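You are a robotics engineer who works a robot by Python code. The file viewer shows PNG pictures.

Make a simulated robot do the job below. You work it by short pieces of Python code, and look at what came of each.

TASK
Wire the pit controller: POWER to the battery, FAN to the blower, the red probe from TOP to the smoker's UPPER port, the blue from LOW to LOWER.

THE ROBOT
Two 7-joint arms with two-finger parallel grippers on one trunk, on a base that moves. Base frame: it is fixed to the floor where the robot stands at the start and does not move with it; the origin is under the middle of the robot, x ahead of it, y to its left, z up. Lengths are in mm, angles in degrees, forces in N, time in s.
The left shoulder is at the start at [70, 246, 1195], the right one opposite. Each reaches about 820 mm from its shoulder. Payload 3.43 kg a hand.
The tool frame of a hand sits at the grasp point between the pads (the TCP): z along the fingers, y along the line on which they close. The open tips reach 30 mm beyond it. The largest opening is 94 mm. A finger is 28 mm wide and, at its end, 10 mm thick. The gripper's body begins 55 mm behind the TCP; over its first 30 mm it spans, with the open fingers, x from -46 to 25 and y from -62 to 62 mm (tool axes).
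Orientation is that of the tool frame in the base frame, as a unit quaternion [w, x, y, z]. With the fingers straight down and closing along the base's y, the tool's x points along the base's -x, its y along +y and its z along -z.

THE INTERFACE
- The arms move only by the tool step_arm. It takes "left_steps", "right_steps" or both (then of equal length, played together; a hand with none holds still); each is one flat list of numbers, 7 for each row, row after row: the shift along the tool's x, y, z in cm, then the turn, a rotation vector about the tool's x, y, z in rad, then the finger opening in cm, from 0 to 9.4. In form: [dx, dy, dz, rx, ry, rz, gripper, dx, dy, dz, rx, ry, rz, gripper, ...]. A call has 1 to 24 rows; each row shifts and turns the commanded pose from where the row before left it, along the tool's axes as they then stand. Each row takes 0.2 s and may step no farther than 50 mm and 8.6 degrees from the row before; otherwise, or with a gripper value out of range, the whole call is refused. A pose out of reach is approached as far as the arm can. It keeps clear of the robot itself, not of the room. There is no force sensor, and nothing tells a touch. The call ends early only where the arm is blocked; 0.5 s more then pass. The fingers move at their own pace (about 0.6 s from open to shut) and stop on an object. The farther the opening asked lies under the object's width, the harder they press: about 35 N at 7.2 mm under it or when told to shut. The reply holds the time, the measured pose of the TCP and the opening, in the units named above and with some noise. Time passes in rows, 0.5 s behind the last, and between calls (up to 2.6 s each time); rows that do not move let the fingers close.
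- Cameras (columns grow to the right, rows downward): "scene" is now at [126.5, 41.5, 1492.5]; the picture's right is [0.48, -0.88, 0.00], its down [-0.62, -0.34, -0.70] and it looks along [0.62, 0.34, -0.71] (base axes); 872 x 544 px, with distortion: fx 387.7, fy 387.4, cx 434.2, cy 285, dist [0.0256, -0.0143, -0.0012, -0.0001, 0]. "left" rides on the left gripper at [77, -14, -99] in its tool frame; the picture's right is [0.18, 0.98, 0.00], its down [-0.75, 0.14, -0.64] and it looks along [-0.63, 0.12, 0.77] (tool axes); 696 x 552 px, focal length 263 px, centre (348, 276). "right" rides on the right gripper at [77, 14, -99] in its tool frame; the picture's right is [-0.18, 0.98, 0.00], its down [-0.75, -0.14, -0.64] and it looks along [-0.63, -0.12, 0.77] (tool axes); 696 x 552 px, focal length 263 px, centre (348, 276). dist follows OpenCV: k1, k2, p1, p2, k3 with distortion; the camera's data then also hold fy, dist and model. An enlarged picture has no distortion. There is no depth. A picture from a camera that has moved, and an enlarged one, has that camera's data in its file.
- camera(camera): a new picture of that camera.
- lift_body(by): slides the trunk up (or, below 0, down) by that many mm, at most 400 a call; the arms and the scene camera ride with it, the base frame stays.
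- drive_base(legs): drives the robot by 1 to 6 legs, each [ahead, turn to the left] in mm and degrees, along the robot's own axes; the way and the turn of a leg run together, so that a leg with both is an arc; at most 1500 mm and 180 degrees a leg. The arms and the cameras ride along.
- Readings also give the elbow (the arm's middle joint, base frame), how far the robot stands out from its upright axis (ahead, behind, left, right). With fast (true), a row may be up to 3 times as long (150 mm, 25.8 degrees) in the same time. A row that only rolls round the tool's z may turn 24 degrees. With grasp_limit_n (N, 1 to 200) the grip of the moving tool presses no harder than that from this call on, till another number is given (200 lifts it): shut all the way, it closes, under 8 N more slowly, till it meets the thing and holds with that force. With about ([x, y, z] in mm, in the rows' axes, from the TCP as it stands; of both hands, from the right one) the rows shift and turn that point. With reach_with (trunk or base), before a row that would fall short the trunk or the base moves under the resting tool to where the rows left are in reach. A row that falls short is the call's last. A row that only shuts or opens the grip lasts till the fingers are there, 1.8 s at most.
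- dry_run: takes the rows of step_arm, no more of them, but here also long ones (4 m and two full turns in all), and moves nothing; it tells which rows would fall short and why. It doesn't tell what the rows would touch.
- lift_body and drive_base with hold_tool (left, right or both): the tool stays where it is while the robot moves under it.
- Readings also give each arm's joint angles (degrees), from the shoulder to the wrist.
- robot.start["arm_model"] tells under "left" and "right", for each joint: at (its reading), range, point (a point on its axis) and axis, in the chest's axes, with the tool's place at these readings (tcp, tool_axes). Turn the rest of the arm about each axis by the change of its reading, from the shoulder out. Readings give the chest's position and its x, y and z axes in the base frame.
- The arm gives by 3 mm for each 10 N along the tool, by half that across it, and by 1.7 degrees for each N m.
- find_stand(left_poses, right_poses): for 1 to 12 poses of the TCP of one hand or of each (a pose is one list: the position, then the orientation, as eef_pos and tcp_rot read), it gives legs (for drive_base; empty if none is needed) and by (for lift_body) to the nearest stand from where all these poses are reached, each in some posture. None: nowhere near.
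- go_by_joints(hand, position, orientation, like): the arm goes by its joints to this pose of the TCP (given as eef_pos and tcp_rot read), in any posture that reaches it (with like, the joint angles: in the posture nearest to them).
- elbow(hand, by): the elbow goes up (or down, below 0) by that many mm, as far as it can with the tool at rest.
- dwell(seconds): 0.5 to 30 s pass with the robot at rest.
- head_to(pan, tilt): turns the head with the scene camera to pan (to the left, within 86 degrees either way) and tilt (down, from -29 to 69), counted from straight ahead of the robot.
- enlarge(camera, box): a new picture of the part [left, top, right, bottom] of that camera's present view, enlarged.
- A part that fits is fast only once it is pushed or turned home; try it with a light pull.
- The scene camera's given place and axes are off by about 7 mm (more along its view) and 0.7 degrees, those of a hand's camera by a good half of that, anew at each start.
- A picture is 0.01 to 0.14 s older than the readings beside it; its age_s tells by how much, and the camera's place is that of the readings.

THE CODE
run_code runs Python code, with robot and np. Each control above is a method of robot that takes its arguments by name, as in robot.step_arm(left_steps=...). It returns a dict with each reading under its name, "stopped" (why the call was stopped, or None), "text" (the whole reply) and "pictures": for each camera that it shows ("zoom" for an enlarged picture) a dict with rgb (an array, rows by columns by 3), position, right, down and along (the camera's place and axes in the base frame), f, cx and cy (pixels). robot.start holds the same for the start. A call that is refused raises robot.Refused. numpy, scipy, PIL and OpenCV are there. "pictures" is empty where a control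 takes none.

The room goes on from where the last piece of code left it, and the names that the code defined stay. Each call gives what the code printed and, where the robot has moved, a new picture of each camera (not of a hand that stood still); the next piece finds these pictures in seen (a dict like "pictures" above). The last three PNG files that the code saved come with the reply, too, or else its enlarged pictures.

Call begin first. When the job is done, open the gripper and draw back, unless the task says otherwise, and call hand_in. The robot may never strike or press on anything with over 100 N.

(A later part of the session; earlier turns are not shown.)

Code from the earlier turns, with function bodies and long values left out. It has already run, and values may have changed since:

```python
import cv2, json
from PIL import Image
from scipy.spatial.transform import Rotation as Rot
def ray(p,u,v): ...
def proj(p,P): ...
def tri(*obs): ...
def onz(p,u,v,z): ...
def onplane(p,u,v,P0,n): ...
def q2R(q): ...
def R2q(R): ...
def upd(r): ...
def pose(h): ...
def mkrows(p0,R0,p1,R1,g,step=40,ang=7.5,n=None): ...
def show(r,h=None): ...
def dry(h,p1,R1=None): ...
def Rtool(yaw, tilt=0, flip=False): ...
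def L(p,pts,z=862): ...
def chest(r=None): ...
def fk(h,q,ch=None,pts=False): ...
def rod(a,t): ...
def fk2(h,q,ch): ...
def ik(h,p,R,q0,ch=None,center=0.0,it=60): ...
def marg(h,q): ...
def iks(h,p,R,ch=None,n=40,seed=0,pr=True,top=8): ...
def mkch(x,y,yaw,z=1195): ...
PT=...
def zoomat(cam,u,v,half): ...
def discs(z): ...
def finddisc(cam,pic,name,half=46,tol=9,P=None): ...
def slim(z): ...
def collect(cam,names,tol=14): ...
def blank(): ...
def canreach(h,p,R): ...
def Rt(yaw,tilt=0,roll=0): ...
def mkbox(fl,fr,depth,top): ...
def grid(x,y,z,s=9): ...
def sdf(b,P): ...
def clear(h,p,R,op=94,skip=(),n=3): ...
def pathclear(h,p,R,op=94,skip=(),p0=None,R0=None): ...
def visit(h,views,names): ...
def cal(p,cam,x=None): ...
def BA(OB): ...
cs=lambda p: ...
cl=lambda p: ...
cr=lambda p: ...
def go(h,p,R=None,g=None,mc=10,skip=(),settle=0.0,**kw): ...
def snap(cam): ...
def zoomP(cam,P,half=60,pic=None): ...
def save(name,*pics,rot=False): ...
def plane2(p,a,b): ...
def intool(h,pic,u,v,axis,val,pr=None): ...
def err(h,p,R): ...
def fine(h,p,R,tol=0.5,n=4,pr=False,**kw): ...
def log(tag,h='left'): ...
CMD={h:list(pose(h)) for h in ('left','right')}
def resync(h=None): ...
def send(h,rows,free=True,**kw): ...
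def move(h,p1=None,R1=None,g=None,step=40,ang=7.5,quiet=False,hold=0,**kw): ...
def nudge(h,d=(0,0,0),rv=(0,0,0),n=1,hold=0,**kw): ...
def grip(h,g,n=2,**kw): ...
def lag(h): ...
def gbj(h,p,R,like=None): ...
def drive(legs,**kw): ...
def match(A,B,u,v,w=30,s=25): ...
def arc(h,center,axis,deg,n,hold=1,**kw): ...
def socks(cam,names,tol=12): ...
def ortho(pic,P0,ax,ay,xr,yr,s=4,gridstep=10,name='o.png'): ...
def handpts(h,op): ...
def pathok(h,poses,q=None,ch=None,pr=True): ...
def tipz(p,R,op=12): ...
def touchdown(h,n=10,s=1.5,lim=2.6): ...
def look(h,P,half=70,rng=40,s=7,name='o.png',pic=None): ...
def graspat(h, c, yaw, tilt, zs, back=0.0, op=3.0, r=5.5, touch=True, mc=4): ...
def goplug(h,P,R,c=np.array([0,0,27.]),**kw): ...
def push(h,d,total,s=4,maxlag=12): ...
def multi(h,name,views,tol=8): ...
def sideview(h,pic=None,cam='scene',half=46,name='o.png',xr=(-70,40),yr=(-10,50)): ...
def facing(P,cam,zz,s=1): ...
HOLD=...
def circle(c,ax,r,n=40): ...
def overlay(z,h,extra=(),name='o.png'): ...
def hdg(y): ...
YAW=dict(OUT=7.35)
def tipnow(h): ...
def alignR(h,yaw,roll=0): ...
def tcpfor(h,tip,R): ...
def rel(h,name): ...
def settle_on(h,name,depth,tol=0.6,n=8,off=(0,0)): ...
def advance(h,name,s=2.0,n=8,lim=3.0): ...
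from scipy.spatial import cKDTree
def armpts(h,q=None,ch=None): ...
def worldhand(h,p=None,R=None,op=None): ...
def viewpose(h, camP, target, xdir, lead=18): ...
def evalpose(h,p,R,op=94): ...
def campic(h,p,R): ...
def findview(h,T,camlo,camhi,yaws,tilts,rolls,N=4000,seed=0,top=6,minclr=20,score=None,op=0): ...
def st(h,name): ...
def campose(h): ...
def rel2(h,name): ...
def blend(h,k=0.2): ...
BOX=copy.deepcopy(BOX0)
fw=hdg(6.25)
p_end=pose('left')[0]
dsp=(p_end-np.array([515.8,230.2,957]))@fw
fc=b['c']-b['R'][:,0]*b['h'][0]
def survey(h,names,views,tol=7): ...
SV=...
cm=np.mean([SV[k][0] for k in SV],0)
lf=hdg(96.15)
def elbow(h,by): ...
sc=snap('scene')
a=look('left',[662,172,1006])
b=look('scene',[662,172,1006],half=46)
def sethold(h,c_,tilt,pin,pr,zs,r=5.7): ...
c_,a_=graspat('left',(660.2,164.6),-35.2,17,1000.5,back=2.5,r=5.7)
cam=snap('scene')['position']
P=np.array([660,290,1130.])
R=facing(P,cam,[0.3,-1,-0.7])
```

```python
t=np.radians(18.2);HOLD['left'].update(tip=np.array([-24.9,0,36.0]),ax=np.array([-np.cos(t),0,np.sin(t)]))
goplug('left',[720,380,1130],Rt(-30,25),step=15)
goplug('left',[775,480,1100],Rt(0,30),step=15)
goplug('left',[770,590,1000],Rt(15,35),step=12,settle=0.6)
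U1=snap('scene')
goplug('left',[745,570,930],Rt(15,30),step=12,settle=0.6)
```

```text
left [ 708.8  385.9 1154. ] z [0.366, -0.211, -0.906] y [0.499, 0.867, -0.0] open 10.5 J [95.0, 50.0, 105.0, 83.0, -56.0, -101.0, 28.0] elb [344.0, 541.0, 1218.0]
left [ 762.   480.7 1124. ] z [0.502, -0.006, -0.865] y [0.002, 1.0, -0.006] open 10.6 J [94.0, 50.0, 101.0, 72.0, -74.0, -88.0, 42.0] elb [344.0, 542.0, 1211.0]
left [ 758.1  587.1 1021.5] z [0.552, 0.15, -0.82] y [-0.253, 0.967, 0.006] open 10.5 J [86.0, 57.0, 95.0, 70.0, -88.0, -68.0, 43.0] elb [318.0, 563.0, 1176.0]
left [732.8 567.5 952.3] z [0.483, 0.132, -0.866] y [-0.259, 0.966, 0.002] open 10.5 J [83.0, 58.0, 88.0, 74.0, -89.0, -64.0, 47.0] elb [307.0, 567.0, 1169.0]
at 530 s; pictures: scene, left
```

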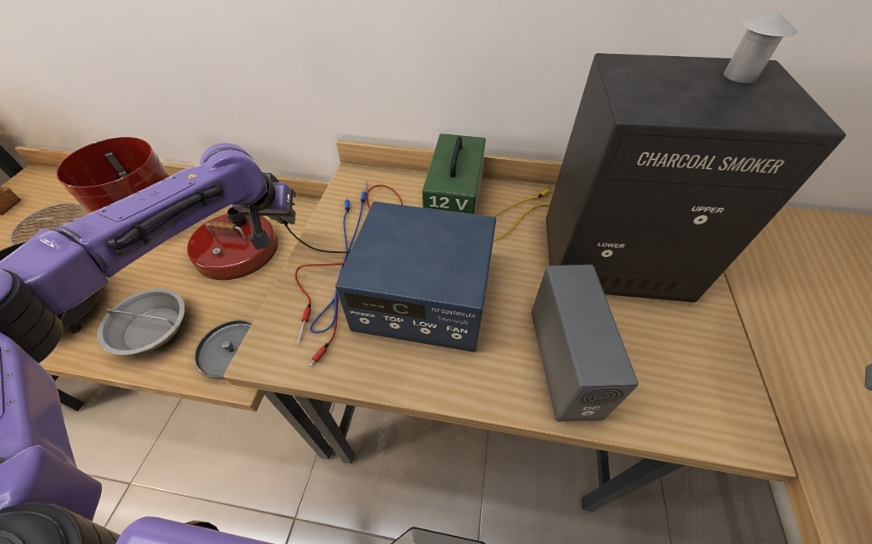

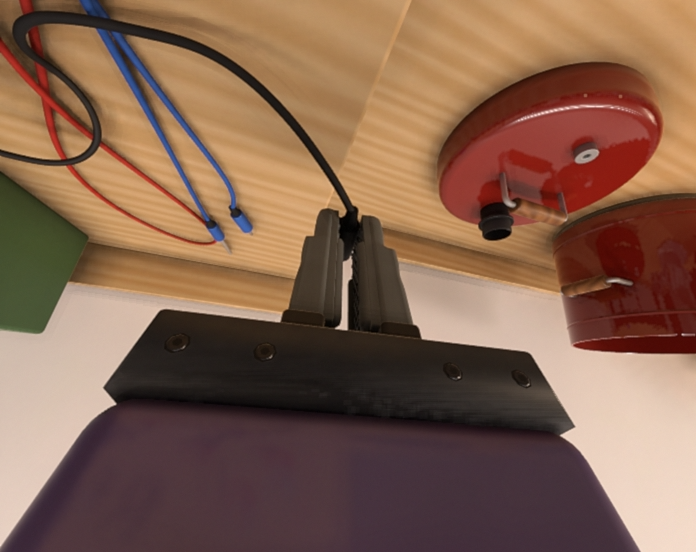

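```python
R=alignR('left',YAW['POWER']);n=hdg(YAW['POWER'])
def gotip(h,P,R,**kw): return go(h,tcpfor(h,P,R),R,**kw)
pathok('left',[(tcpfor('left',P,R),R) for P in ([640,480,925],[545,440,925],[535,370,920],PT['POWER']-n*20,PT['POWER']+n*9)])
gotip('left',[640,480,930],R,step=15)
gotip('left',[545,440,925],R,step=12,settle=0.5)
U1=snap('left')
gotip('left',[537,370,920],R,step=8,mc=6,settle=0.5)
save('a.png',U1)
```

```text
[605.3  476.26 951.42] [85.0, 74.0, 86.0, 108.0, -82.0, -80.0, 59.0] 36
[510.3  436.26 951.42] [85.0, 87.0, 84.0, 131.0, -87.0, -82.0, 70.0] 13
[500.3  366.26 946.42] [84.0, 79.0, 83.0, 137.0, -91.0, -87.0, 87.0] 7
[509.59 314.87 935.91] [83.0, 67.0, 82.0, 135.0, -93.0, -90.0, 98.0] 9
[538.42 317.98 935.91] [83.0, 64.0, 83.0, 129.0, -91.0, -89.0, 95.0] 15
left [604.7 478.4 957. ] z [0.313, 0.033, -0.949] y [-0.107, 0.994, -0.001] open 10.5 J [86.0, 74.0, 86.0, 108.0, -82.0, -80.0, 59.0] elb [239.0, 596.0, 1183.0]
left [510.4 436.8 950.8] z [0.311, 0.033, -0.95] y [-0.109, 0.994, -0.001] open 10.5 J [87.0, 87.0, 82.0, 131.0, -88.0, -81.0, 70.0] elb [171.0, 608.0, 1185.0]
left [502.5 366.5 946.3] z [0.311, 0.033, -0.95] y [-0.107, 0.994, -0.001] open 10.5 J [86.0, 78.0, 82.0, 136.0, -90.0, -87.0, 87.0] elb [216.0, 603.0, 1176.0]
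at 538 s; pictures: scene, left, a.png
```

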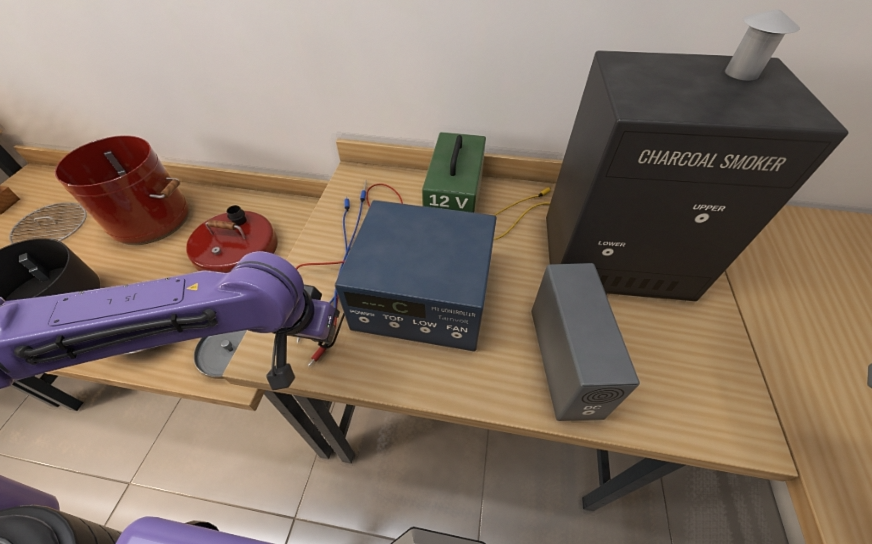

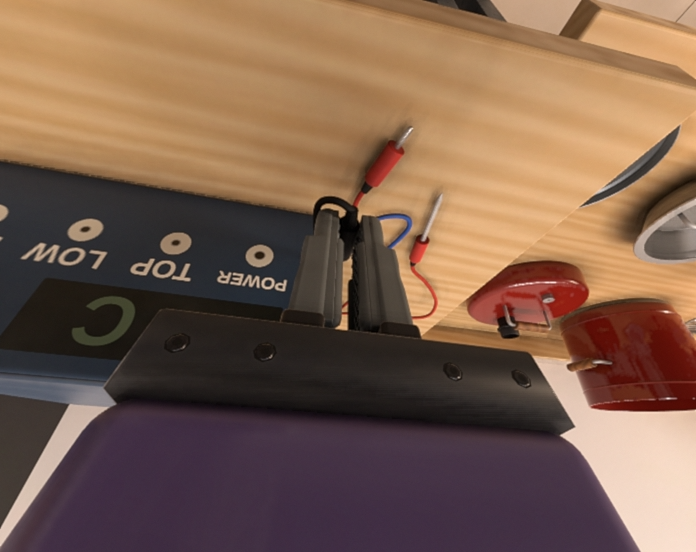

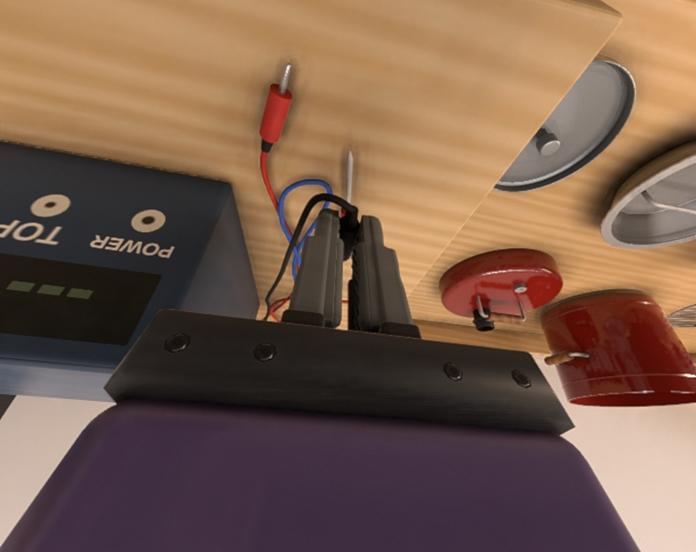

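```python
def go2(h,p,R=None,**kw):
    o='left' if h=='right' else 'right';p0,R0=pose(h);R=R0 if R is None else R
    rv=Rot.from_matrix(R0.T@R).as_rotvec();tr=cKDTree(worldhand(o));ta=cKDTree(armpts(o));m=999
    for s in np.linspace(0.1,1,10):
        W=worldhand(h,p0+s*(np.array(p)-p0),R0@Rot.from_rotvec(rv*s).as_matrix())[::2]
        m=min(m,tr.query(W)[0].min(),ta.query(W)[0].min()-50)
    if m<25: raise Exception(f'near other arm {m}')
    return go(h,p,R,**kw)
pathok('right',[([520,-100,1130],Rt(30,10)),([510,110,1080],Rt(75,15)),([510,130,965],Rt(80,25))])
go2('right',[520,-100,1130],Rt(30,10))
go2('right',[505,110,1080],Rt(75,15))
go2('right',[500,135,975],Rt(80,25),settle=0.8)
z=zoomP('right',tipnow('left'),70)
```

```text
[ 520. -100. 1130.] [95.0, 69.0, 111.0, 133.0, -34.0, -124.0, 86.0] 11
[ 510.  110. 1080.] [81.0, 29.0, 111.0, 119.0, -56.0, -116.0, 58.0] 25
[510. 130. 965.] [56.0, 31.0, 112.0, 122.0, -87.0, -99.0, 38.0] 22
right [ 520.8  -99.8 1128.5] z [0.15, 0.087, -0.985] y [-0.493, 0.87, 0.002] open 94.2 J [97.0, 69.0, 108.0, 133.0, -36.0, -122.0, 85.0] elb [377.0, -416.0, 1216.0]
right [ 506.9  112.9 1078.3] z [0.065, 0.247, -0.967] y [-0.966, 0.26, 0.001] open 94.2 J [83.0, 29.0, 108.0, 119.0, -56.0, -112.0, 57.0] elb [497.0, -255.0, 1171.0]
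right [501.7 136.2 976.5] z [0.078, 0.417, -0.905] y [-0.984, 0.176, -0.004] open 94.2 J [61.0, 31.0, 109.0, 123.0, -86.0, -96.0, 40.0] elb [466.0, -269.0, 1074.0]
at 544 s; pictures: scene, right, 833_zoom.png
```

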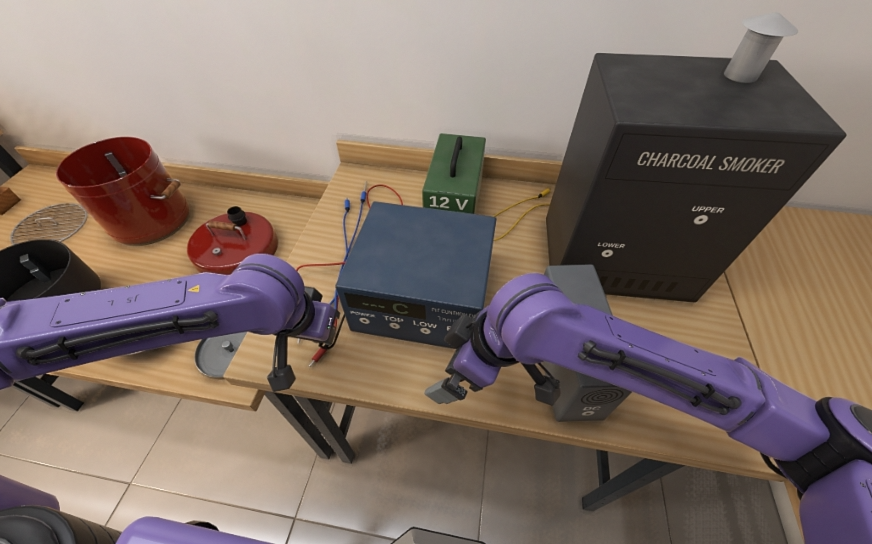

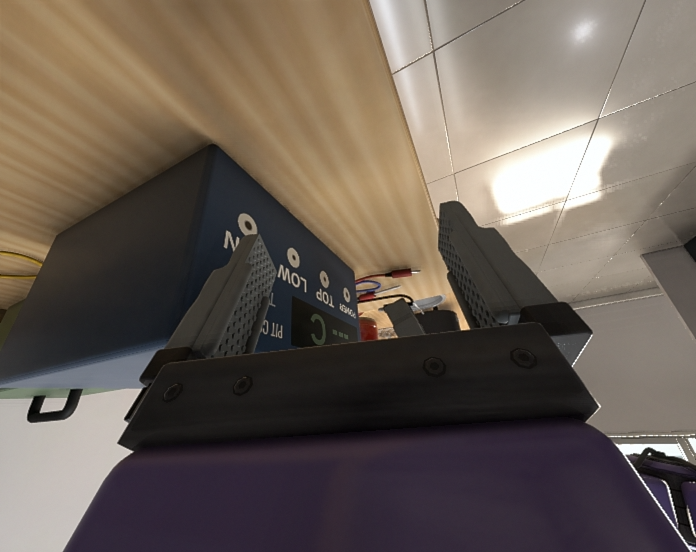

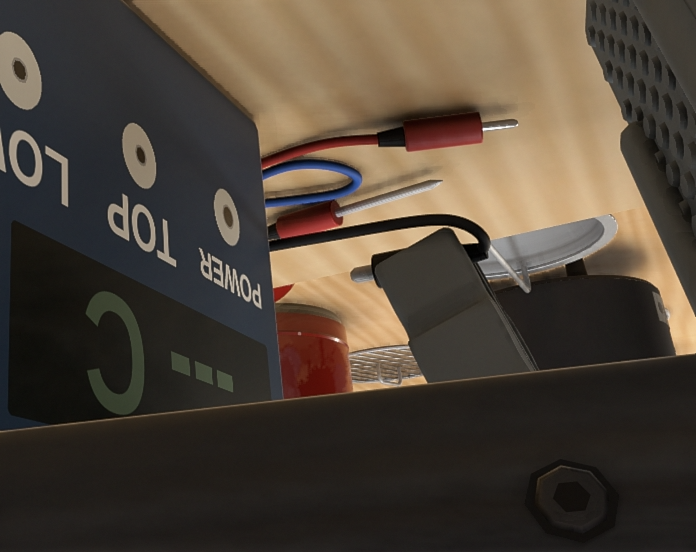

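```python
gotip('left',PT['POWER']-n*22+[0,0,8],R,step=6,mc=5)
gotip('left',PT['POWER']-n*12,R,step=4,mc=4,settle=0.8)
def relc(h,name):
    p,R=CMD[h];n=hdg(YAW[name]);l=np.array([-n[1],n[0],0]);d=p+R@HOLD[h]['tip']-PT[name];return np.array([d@n,d@l,d[2]])
print('cmd',relc('left','POWER'),'meas',rel('left','POWER'),'cam',rel2('left','POWER'))
def ownview(h,name,half=46):
    # overlay in the hand's own picture, with the plug model fixed to the camera
    z0=zoomat(h,*proj(cal(campic(h,*pose(h)),h),tipnow(h)),half);z=cal(z0,h);s=1 if h=='right' else -1
    Cw=np.column_stack([z0['right'],z0['down'],z0['along']]);Ct=np.column_stack([[-0.1845*s,0.9829,0],[-0.7534,-0.141*s,-0.642],[-0.631,-0.119*s,0.7665]])
    U,_,Vt=np.linalg.svd(Cw@Ct.T);R=U@Vt;p=z0['position']-R@[77,14*s,-99]
    H=HOLD[h];tip=p+R@H['tip'];ax=R@H['ax'];im=np.ascontiguousarray(z['rgb']).copy();n=hdg(YAW[name])
    im=np.clip(255*(im/255.)**0.75,0,255).astype(np.uint8)
    def dr(P,col): cv2.polylines(im,[np.int32(np.round(np.array([proj(z,x) for x in P])*16))],False,col,1,cv2.LINE_AA,4)
    for s_,r in [(0,H['pr']*0.6),(H['pin'],5.7),(H['pin']+27.5,5.7),(H['pin']+37.3,2.6)]: dr(circle(tip-ax*s_,ax,r),(0,255,255))
    for r in (9,3): dr(circle(PT[name],n,r),(255,255,0))
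    return im,z
im,z=ownview('left','POWER')
zr=zoomP('right',PT['POWER']-n*20,46)
b=ortho(zr,PT['POWER'],n,np.array([0,0,-1.]),(-65,12),(-30,30),s=9,name=None)
save('o.png',dict(rgb=im),dict(rgb=b))
```

```text
left [513.3 318.8 942.2] z [0.319, 0.047, -0.946] y [-0.113, 0.994, 0.012] open 10.5 J [87.0, 67.0, 79.0, 135.0, -92.0, -90.0, 99.0] elb [271.0, 586.0, 1181.0]
left [516.  317.  937.6] z [0.312, 0.037, -0.949] y [-0.11, 0.994, 0.003] open 10.5 J [87.0, 66.0, 79.0, 134.0, -92.0, -89.0, 98.0] elb [276.0, 587.0, 1178.0]
cmd [-12.28   0.33   0.43] meas [-13.34   1.59   1.77] cam [-13.52   0.13   2.64]
at 549 s; pictures: scene, left, o.png
```

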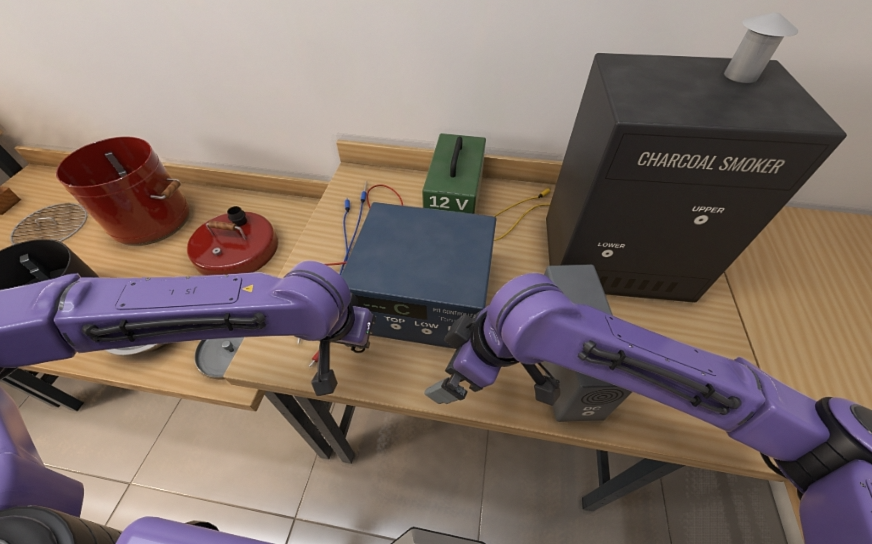

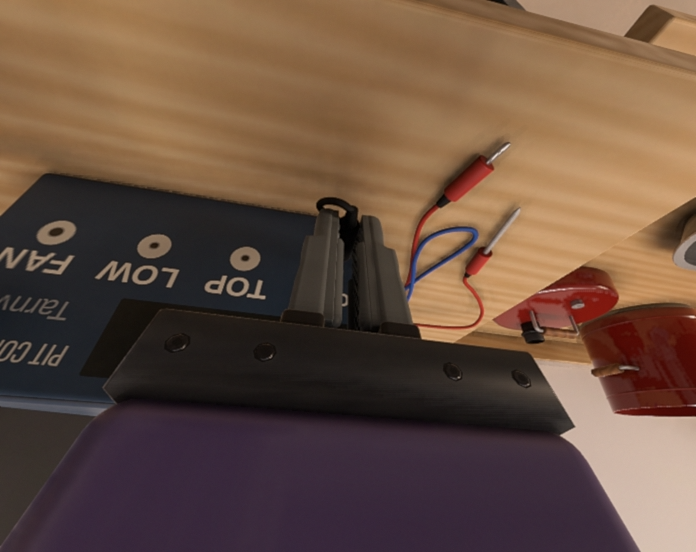

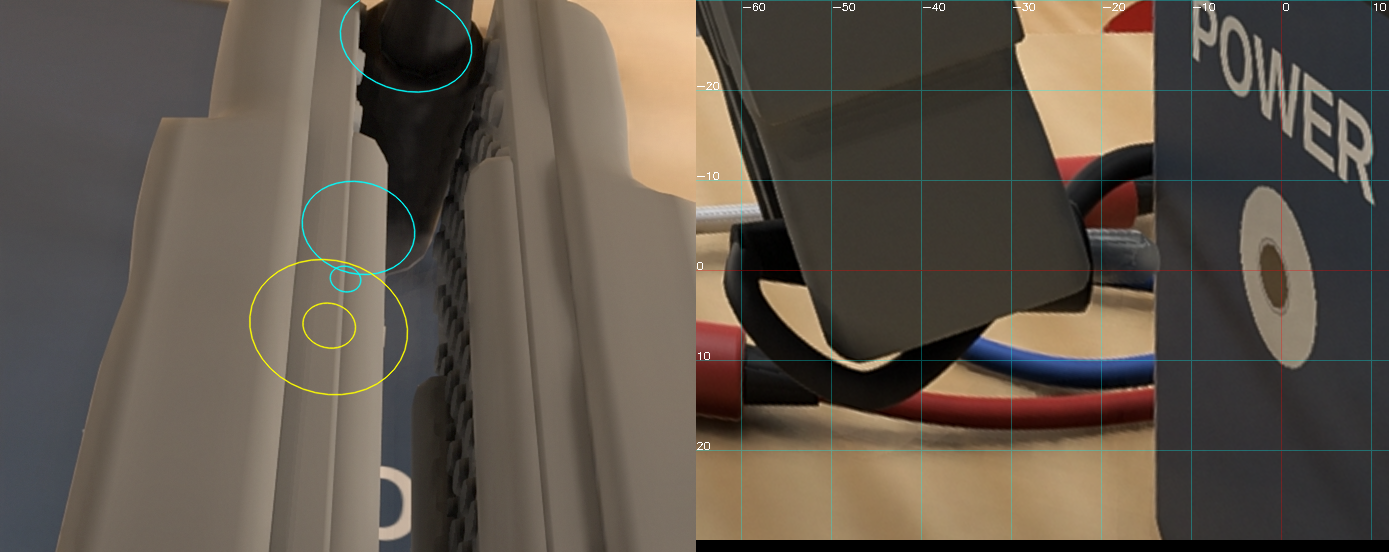

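```python
MOUNT={'left':np.array([77,-14.,-99]),'right':np.array([77,14.,-99])}
def toolfrom(z0,h):
    s=1 if h=='right' else -1
    Cw=np.column_stack([z0['right'],z0['down'],z0['along']]);Ct=np.column_stack([[-0.1845*s,0.9829,0],[-0.7534,-0.141*s,-0.642],[-0.631,-0.119*s,0.7665]])
    U,_,Vt=np.linalg.svd(Cw@Ct.T);R=U@Vt;return z0['position']-R@MOUNT[h],R
# finger mid-plane in the camera-fixed frame, from the pad corners of both fingers
z0=robot.enlarge(camera='left',box=[290,190,410,285])['pictures']['zoom'];zf=cal(z0,'left');pf=toolfrom(z0,'left')
z1=robot.enlarge(camera='left',box=[130,170,380,368])['pictures']['zoom'];zc=cal(z1,'left');pc=toolfrom(z1,'left')
D=discs(zc)
for d in D:
    P=onplane(zc,d[6],d[7],PT['POWER'],n);k=min(['POWER','TOP','LOW','FAN'],key=lambda k:np.linalg.norm(PT[k]-P))
    a=onplane(zc,d[0]+d[3]/2*np.cos(np.radians(10)),d[1],PT['POWER'],n)
    print(k,P-PT[k],d)
tip=pc[0]+pc[1]@HOLD['left']['tip'];print('tip rel',(tip-PT['POWER'])@np.column_stack([n,lf,[0,0,1]]))
im=ortho(zf,pf[0]+pf[1]@[14.5,0,0],pf[1][:,1],pf[1][:,2],(-25,25),(-5,35),s=14,gridstep=5,name=None)
im2=ortho(zc,PT['POWER'],-lf,np.array([0,0,-1.]),(-15,125),(-20,20),s=5,gridstep=10,name=None)
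Image.fromarray(np.vstack([np.clip(255*(im/255.)**0.75,0,255).astype(np.uint8),im2])).save('o.png')
```

```text
TOP [ 0.23 -2.16 21.71] [299.6  324.86  54.88  67.28   0.02   0.26 299.71 324.55]
LOW [-0.08  0.77 22.02] [ 41.38 292.19  52.97  76.83   0.02   0.27  41.77 291.77]
TOP [ 0.33 -3.11  0.63] [320.33 247.4   64.28  83.06   0.01   0.08 320.39 245.46]
LOW [ 0.3  -2.82  1.1 ] [ 67.43 212.2   62.63  95.27   0.01   0.08  67.37 210.43]
tip rel [-13.52   0.13   2.64]
at 549 s; pictures: o.png
```

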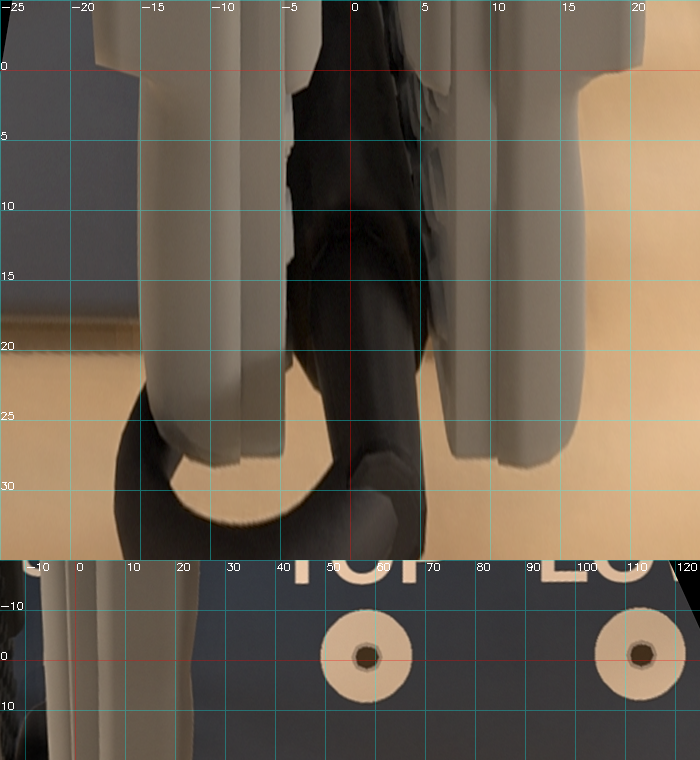

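```python
MOUNT['left']=np.array([77,-15.3,-99])
def inpic(h,name,refs,box):
    z0=robot.enlarge(camera=h,box=box)['pictures']['zoom'];z=cal(z0,h);p,R=toolfrom(z0,h);n=hdg(YAW[name]);l=np.array([-n[1],n[0],0]);B=np.column_stack([n,l,[0,0,1]])
    S=[]
    for d in discs(z):
        P=onplane(z,d[6],d[7],PT[name],n)
        for k in refs:
            if np.linalg.norm(P-PT[k])<9 and d[5]<0.2:S.append(P-PT[k])
    if not S: print('no reference');return None
    sh=np.mean(S,0);e=(p+R@HOLD[h]['tip']-PT[name]-sh)@B
    print('shift',np.array(S)@B,'-> tip rel',e);return e
def servo(h,name,refs,box,depth,it=4,tol=0.5):
    n=hdg(YAW[name]);l=np.array([-n[1],n[0],0])
    for i in range(it):
        e=inpic(h,name,refs,box)
        if e is None or (np.hypot(e[1],e[2])<tol and abs(e[0]-depth)<2):return e
        nudge(h,n*(depth-e[0])*(abs(e[0]-depth)>=2)-l*e[1]-np.array([0,0,e[2]]),n=2,hold=3,free=False)
    return inpic(h,name,refs,box)
bx=[110,150,380,364]
e=servo('left','POWER',['TOP','LOW'],bx,-6)
print('cmd',relc('left','POWER'),'meas',rel('left','POWER'))
zr=zoomP('right',PT['POWER']-n*20,46)
b=ortho(zr,PT['POWER'],n,np.array([0,0,-1.]),(-65,12),(-30,30),s=9)
```

```text
shift [[ 0.   -3.14  0.61]
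 [ 0.   -2.84  1.1 ]] -> tip rel [-13.52   4.42   1.79]
shift [[ 0.   -3.09 -0.57]
 [ 0.   -2.84  0.03]] -> tip rel [-6.03 -1.24 -0.85]
shift [[ 0.   -1.95 -1.18]
 [-0.   -1.93 -0.59]] -> tip rel [-6.42  0.05  0.86]
shift [[ 0.   -2.44 -2.07]
 [ 0.   -2.47 -1.66]] -> tip rel [-6.18  0.36 -0.17]
cmd [-4.76 -2.89 -1.36] meas [-6.   -2.75 -1.2 ]
at 552 s; pictures: scene, left, o.png
```

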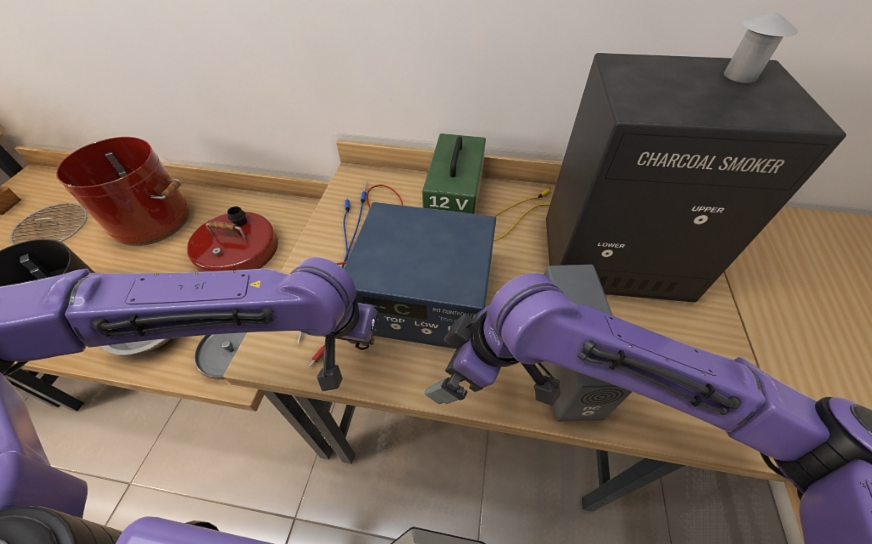

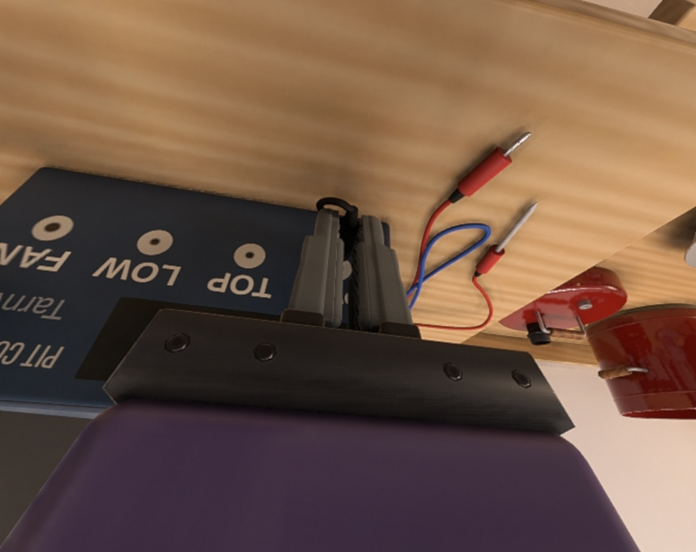

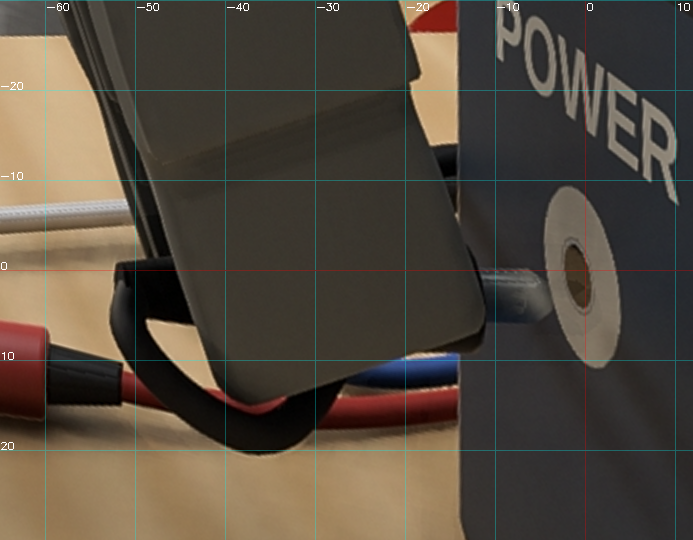

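```python
def inpic3(h,name,refs,box,w=0.0):
    z0=robot.enlarge(camera=h,box=box)['pictures']['zoom'];z=cal(z0,h);p,R=toolfrom(z0,h);n=hdg(YAW[name]);l=np.array([-n[1],n[0],0]);B=np.column_stack([n,l,[0,0,1]])
    A=np.eye(3)*1e-4;b=np.zeros(3);rs=[]
    for d in discs(z):
        P=onplane(z,d[6],d[7],PT[name],n)
        for k in refs:
            if np.linalg.norm(P-PT[k])<9 and d[5]<0.2:
                o,dr=ray(z,d[6],d[7]);M=np.eye(3)-np.outer(dr,dr);A+=M;b+=M@(o-PT[k]);rs.append((k,o,dr))
    if len(rs)<2: print('too few');return None
    sh=np.linalg.solve(A,b);e=(p+R@HOLD[h]['tip']-PT[name]-sh)@B
    print([(k,round(float(np.linalg.norm(np.cross(PT[k]+sh-o,dr))),2)) for k,o,dr in rs],'shift',sh@B,'-> tip rel',e);return e
e=inpic3('left','POWER',['TOP','LOW','FAN'],[10,130,310,368])
zr=zoomP('right',PT['TOP'],70)
for d in discs(zr):
    for k in ('POWER','TOP','LOW','FAN'):
        o,dr=ray(zr,d[6],d[7]);w=PT[k]-o;ee=w-(w@dr)*dr
        if np.linalg.norm(ee)<6:print(k,-ee,d[6:])
print(zr['position'],(PT['POWER']-zr['position'])@np.column_stack([n,lf,[0,0,1]]))
```

```text
[('TOP', 0.34), ('LOW', 0.09), ('FAN', 0.34)] shift [ 0.11 -2.46 -1.74] -> tip rel [-6.29  0.37 -0.29]
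TOP [-0.17 -0.24 -0.61] [347.33 272.33]
LOW [ 0.4  -0.47 -0.34] [222.48 186.54]
POWER [-0.79  0.01 -0.59] [437.46 334.91]
[ 470.05   31.16 1030.32] [ 124.61  277.84 -120.83]
at 552 s; pictures: 855_zoom.png, 857_zoom.png
```

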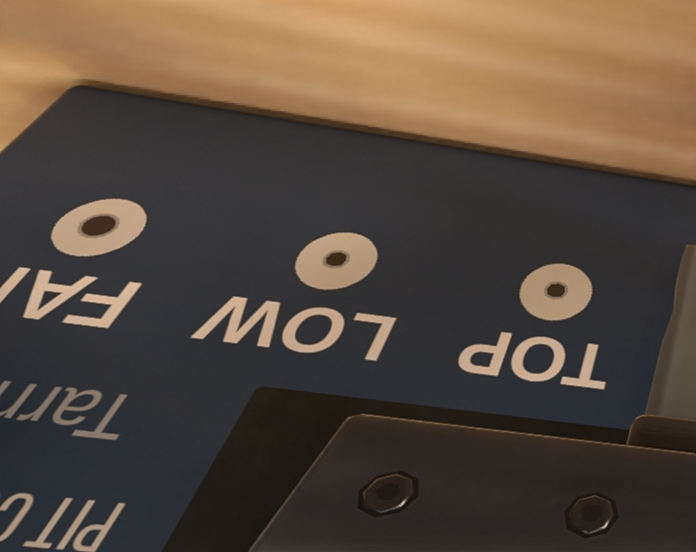

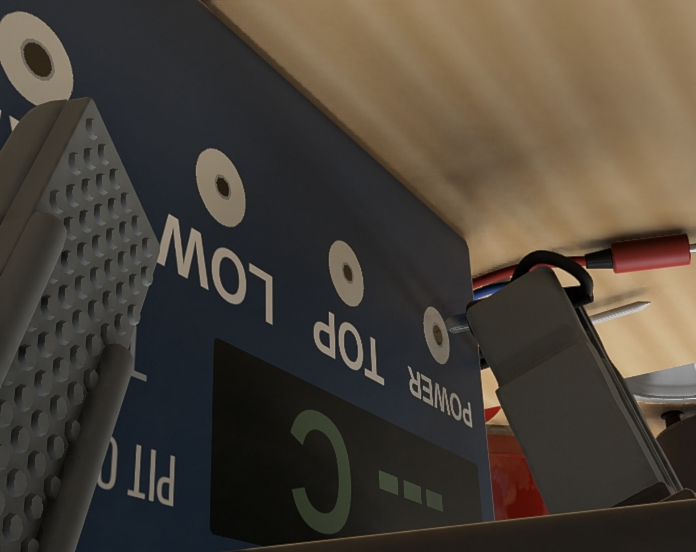

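```python
def ownview(h,name,half=46,sh=np.zeros(3)):
    z0=zoomat(h,*proj(cal(campic(h,*pose(h)),h),tipnow(h)-pose(h)[1]@HOLD[h]['ax']*(HOLD[h]['pin']*0.5+10)),half);z=cal(z0,h);p,R=toolfrom(z0,h)
    H=HOLD[h];tip=p+R@H['tip'];ax=R@H['ax'];im=np.ascontiguousarray(z['rgb']).copy();n=hdg(YAW[name])
    im=np.clip(255*(im/255.)**0.65,0,255).astype(np.uint8)
    def dr(P,col): cv2.polylines(im,[np.int32(np.round(np.array([proj(z,x) for x in P])*16))],False,col,1,cv2.LINE_AA,4)
    for s_,r in [(0,H['pr']*0.6),(H['pin'],5.7),(H['pin']+27.5,5.7),(H['pin']+37.3,2.6)]: dr(circle(tip-ax*s_,ax,r),(0,255,255))
    for r in (9.2,3): dr(circle(PT[name]+sh,n,r),(255,255,0))
    return im,z
im,z=ownview('left','POWER',sh=n*0.1-lf*2.46+[0,0,-1.74])
zr=zoomP('right',PT['POWER']-n*20,46);im2=np.clip(255*(zr['rgb']/255.)**0.65,0,255).astype(np.uint8)
p,R=pose('left')
for sh,col in ((np.zeros(3),(0,255,255)),(-(n*0.1-lf*2.46+[0,0,-1.74])+lf*0.6,(255,0,255))):
    H=HOLD['left'];tip=p+R@H['tip']+sh;ax=R@H['ax']
    for P in [circle(tip,ax,1.5),circle(tip-ax*9.4,ax,5.7),circle(tip-ax*46.7,ax,2.8),np.array([p+sh+R@v for v in ([-14,-15.5,0],[-14,-15.5,28.5],[14,-15.5,28.5],[14,-15.5,0])])]:
        cv2.polylines(im2,[np.int32(np.round(np.array([proj(zr,x) for x in P])*16))],False,col,1,cv2.LINE_AA,4)
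save('o.png',dict(rgb=im),dict(rgb=im2))
```

```text
at 552 s; pictures: o.png
```

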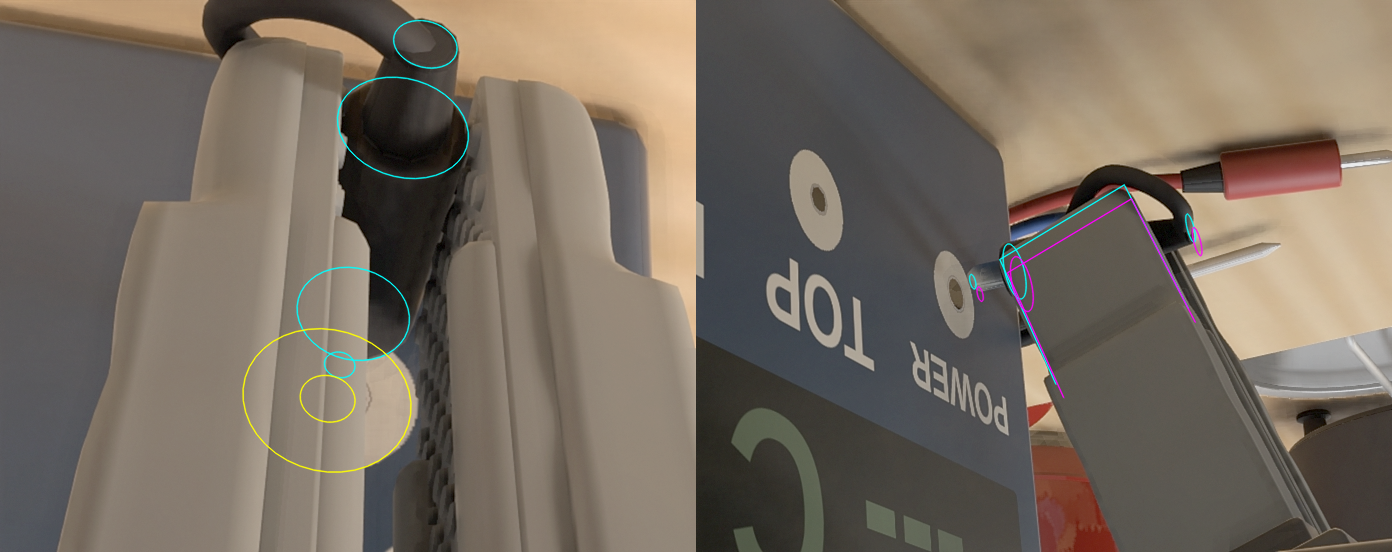

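```python
def side(h,name,xr=(-65,12)):
    n=hdg(YAW[name]);z=zoomP(h,PT[name]-n*20,46)
    return ortho(z,PT[name],n,np.array([0,0,-1.]),xr,(-22,22),s=7,name=None)
nudge('left',(0,0,2.0),n=2,hold=3,free=False);st('left','POWER')
a=side('right','POWER')
for i in range(4):
    nudge('left',n*2,hold=2,free=False);st('left','POWER')
b=side('right','POWER')
save('o.png',dict(rgb=a),dict(rgb=b))
```

```text
rel [-4.73 -3.49  1.06] lag [-0.    0.59 -0.38] rot [ 0.12  0.08 -0.07] 10.5
rel [-4.06 -3.3   0.3 ] lag [1.28 0.46 0.32] rot [ 0.02 -0.04 -0.09] 10.5
rel [-1.62 -3.06  0.6 ] lag [0.84 0.22 0.02] rot [ 0.02 -0.04 -0.09] 10.5
rel [-0.29 -2.4  -0.37] lag [ 1.46 -0.43  0.92] rot [ 0.02 -0.15 -0.09] 10.5
rel [ 0.98 -4.15  1.4 ] lag [ 2.24  1.31 -0.78] rot [ 0.02 -0.04 -0.09] 10.5
at 556 s; pictures: scene, left, o.png
```

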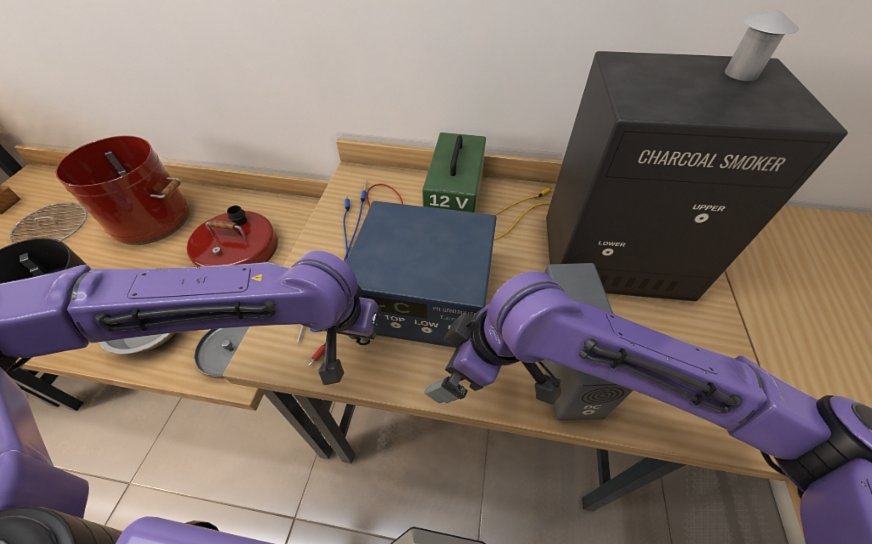

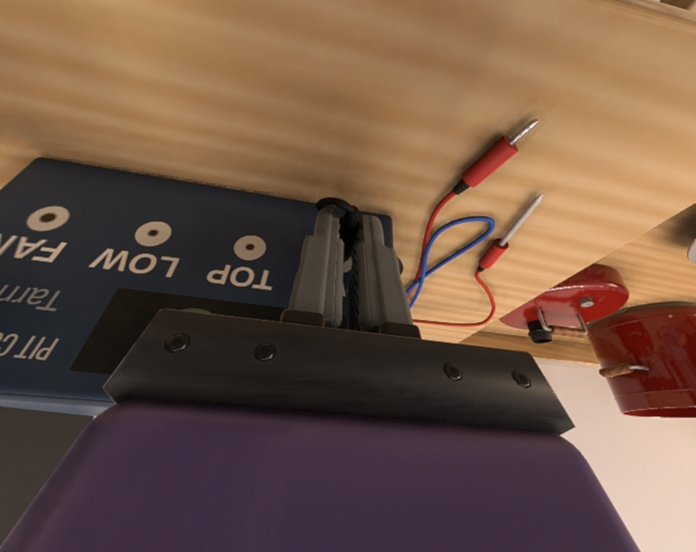

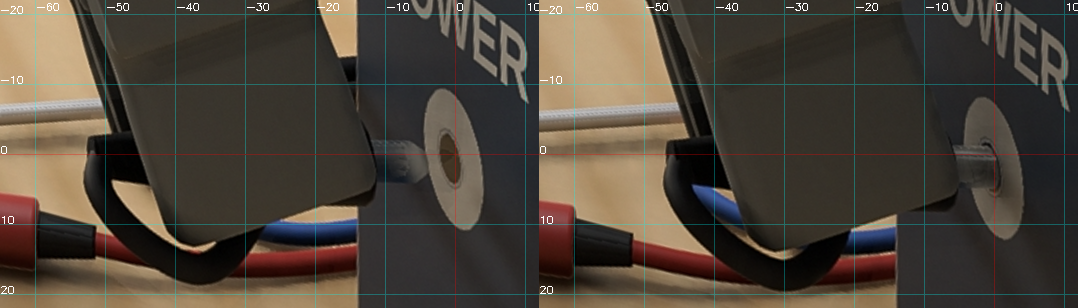

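```python
def home(h,name,target,s=1.5,n=10,maxlag=8.5):
    nn=hdg(YAW[name]);last=rel(h,name)[0];still=0
    for i in range(n):
        nudge(h,nn*s,hold=2,free=False);st(h,name);d=rel(h,name)[0];l=(CMD[h][0]-pose(h)[0])@nn
        still=still+1 if abs(d-last)<0.35 else 0;last=d
        if (still>=2 and d>target-3.5 and l>5.5) or l>maxlag:break
home('left','POWER',7,maxlag=10)
a=side('right','POWER');im,z=ownview('left','POWER')
save('o.png',dict(rgb=a),dict(rgb=im))
```

```text
rel [ 1.1  -3.05  1.9 ] lag [ 3.62  0.21 -1.28] rot [ 0.02 -0.04 -0.09] 10.5
rel [ 2.26 -4.45  0.76] lag [ 3.86  1.56 -0.28] rot [ 0.14 -0.26 -0.08] 10.5
rel [ 2.35 -4.46  0.76] lag [ 5.26  1.57 -0.28] rot [ 0.14 -0.26 -0.08] 10.5
rel [ 4.09 -2.34  0.32] lag [ 4.92 -0.55  0.02] rot [ 0.15 -0.48 -0.08] 10.5
rel [ 3.83 -4.69  2.21] lag [ 6.67  1.74 -1.88] rot [ 0.14 -0.5   0.04] 10.5
rel [ 6.9  -3.31  1.01] lag [ 5.1   0.36 -0.68] rot [ 0.14 -0.5   0.04] 10.5
rel [ 7.22 -4.05  1.41] lag [ 6.28  1.1  -1.08] rot [ 0.14 -0.5   0.04] 10.5
rel [ 7.27 -4.    1.44] lag [ 7.68  1.11 -1.18] rot [ 0.16 -0.61 -0.07] 10.5
at 562 s; pictures: scene, left, o.png
```

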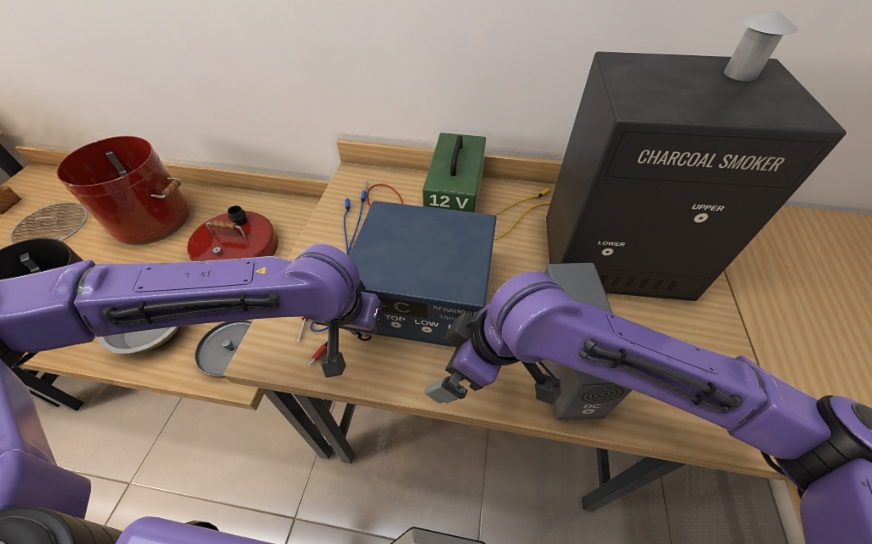

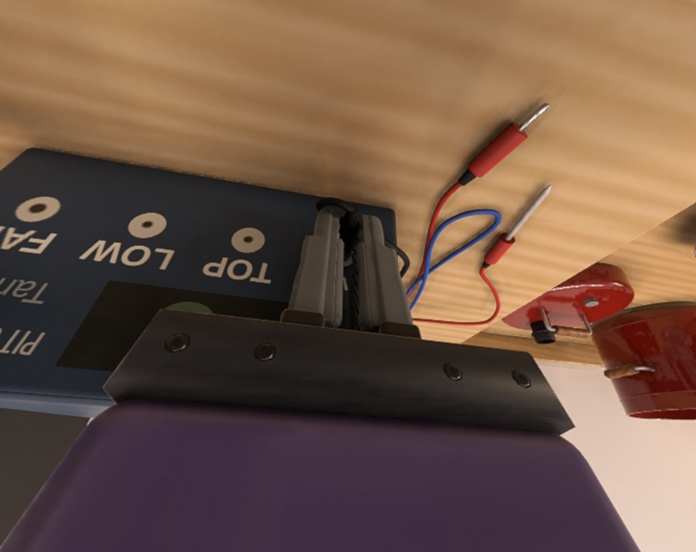

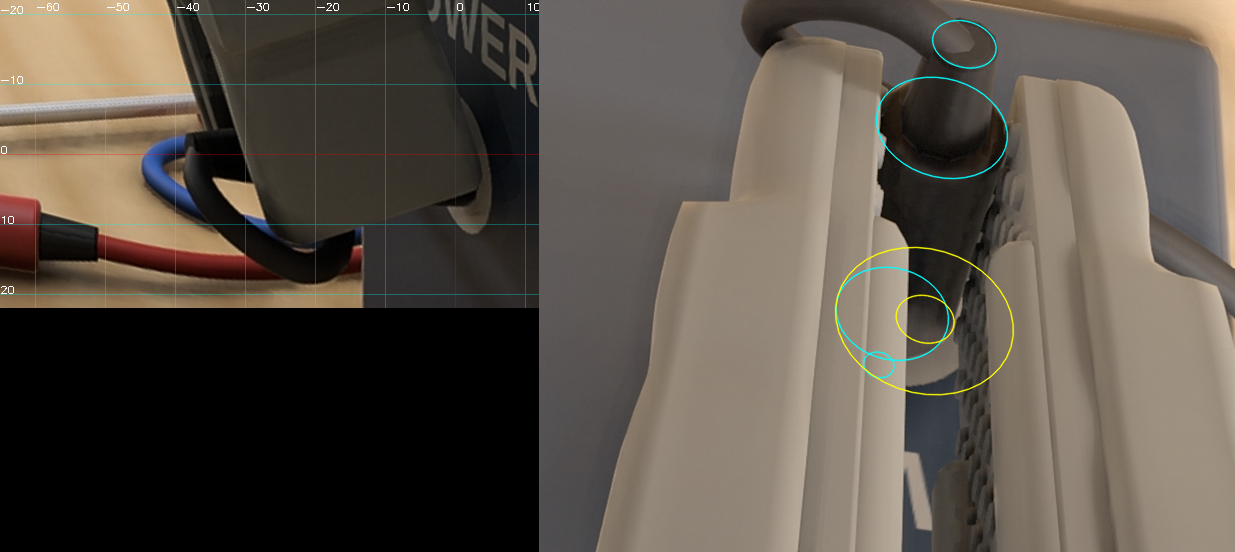

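```python
def finish(h,name,op=2.6):
    nn=hdg(YAW[name]);l=(CMD[h][0]-pose(h)[0])@nn
    nudge(h,-nn*(l+1.5),n=4,hold=2,free=False);st(h,name)
    nudge(h,nn*7.5,n=4,hold=2,free=False);st(h,name)
    nudge(h,-nn*5,n=3,hold=1,free=False);st(h,name)
    grip(h,op,2)
    R=CMD[h][1];nudge(h,-R[:,2]*18-nn*3,n=4,hold=1)
    nudge(h,-R[:,2]*40-nn*15,n=4,hold=2)
finish('left','POWER')
a=side('right','POWER')
sc=zoomP('scene',PT['TOP']+[0,0,20],60)
save('o.png',dict(rgb=a),sc)
```

```text
rel [ 7.35 -4.01  1.48] lag [-1.09  1.17 -0.58] rot [-0.01  0.43 -0.1 ] 10.5
rel [ 7.34 -3.93  1.46] lag [ 6.1   1.1  -0.98] rot [ 0.03 -0.26 -0.1 ] 10.5
rel [ 7.34 -3.93  1.5 ] lag [ 1.2   1.09 -0.88] rot [ 0.02 -0.04 -0.09] 10.5
opening 26.1
at 569 s; pictures: scene, left, o.png
```

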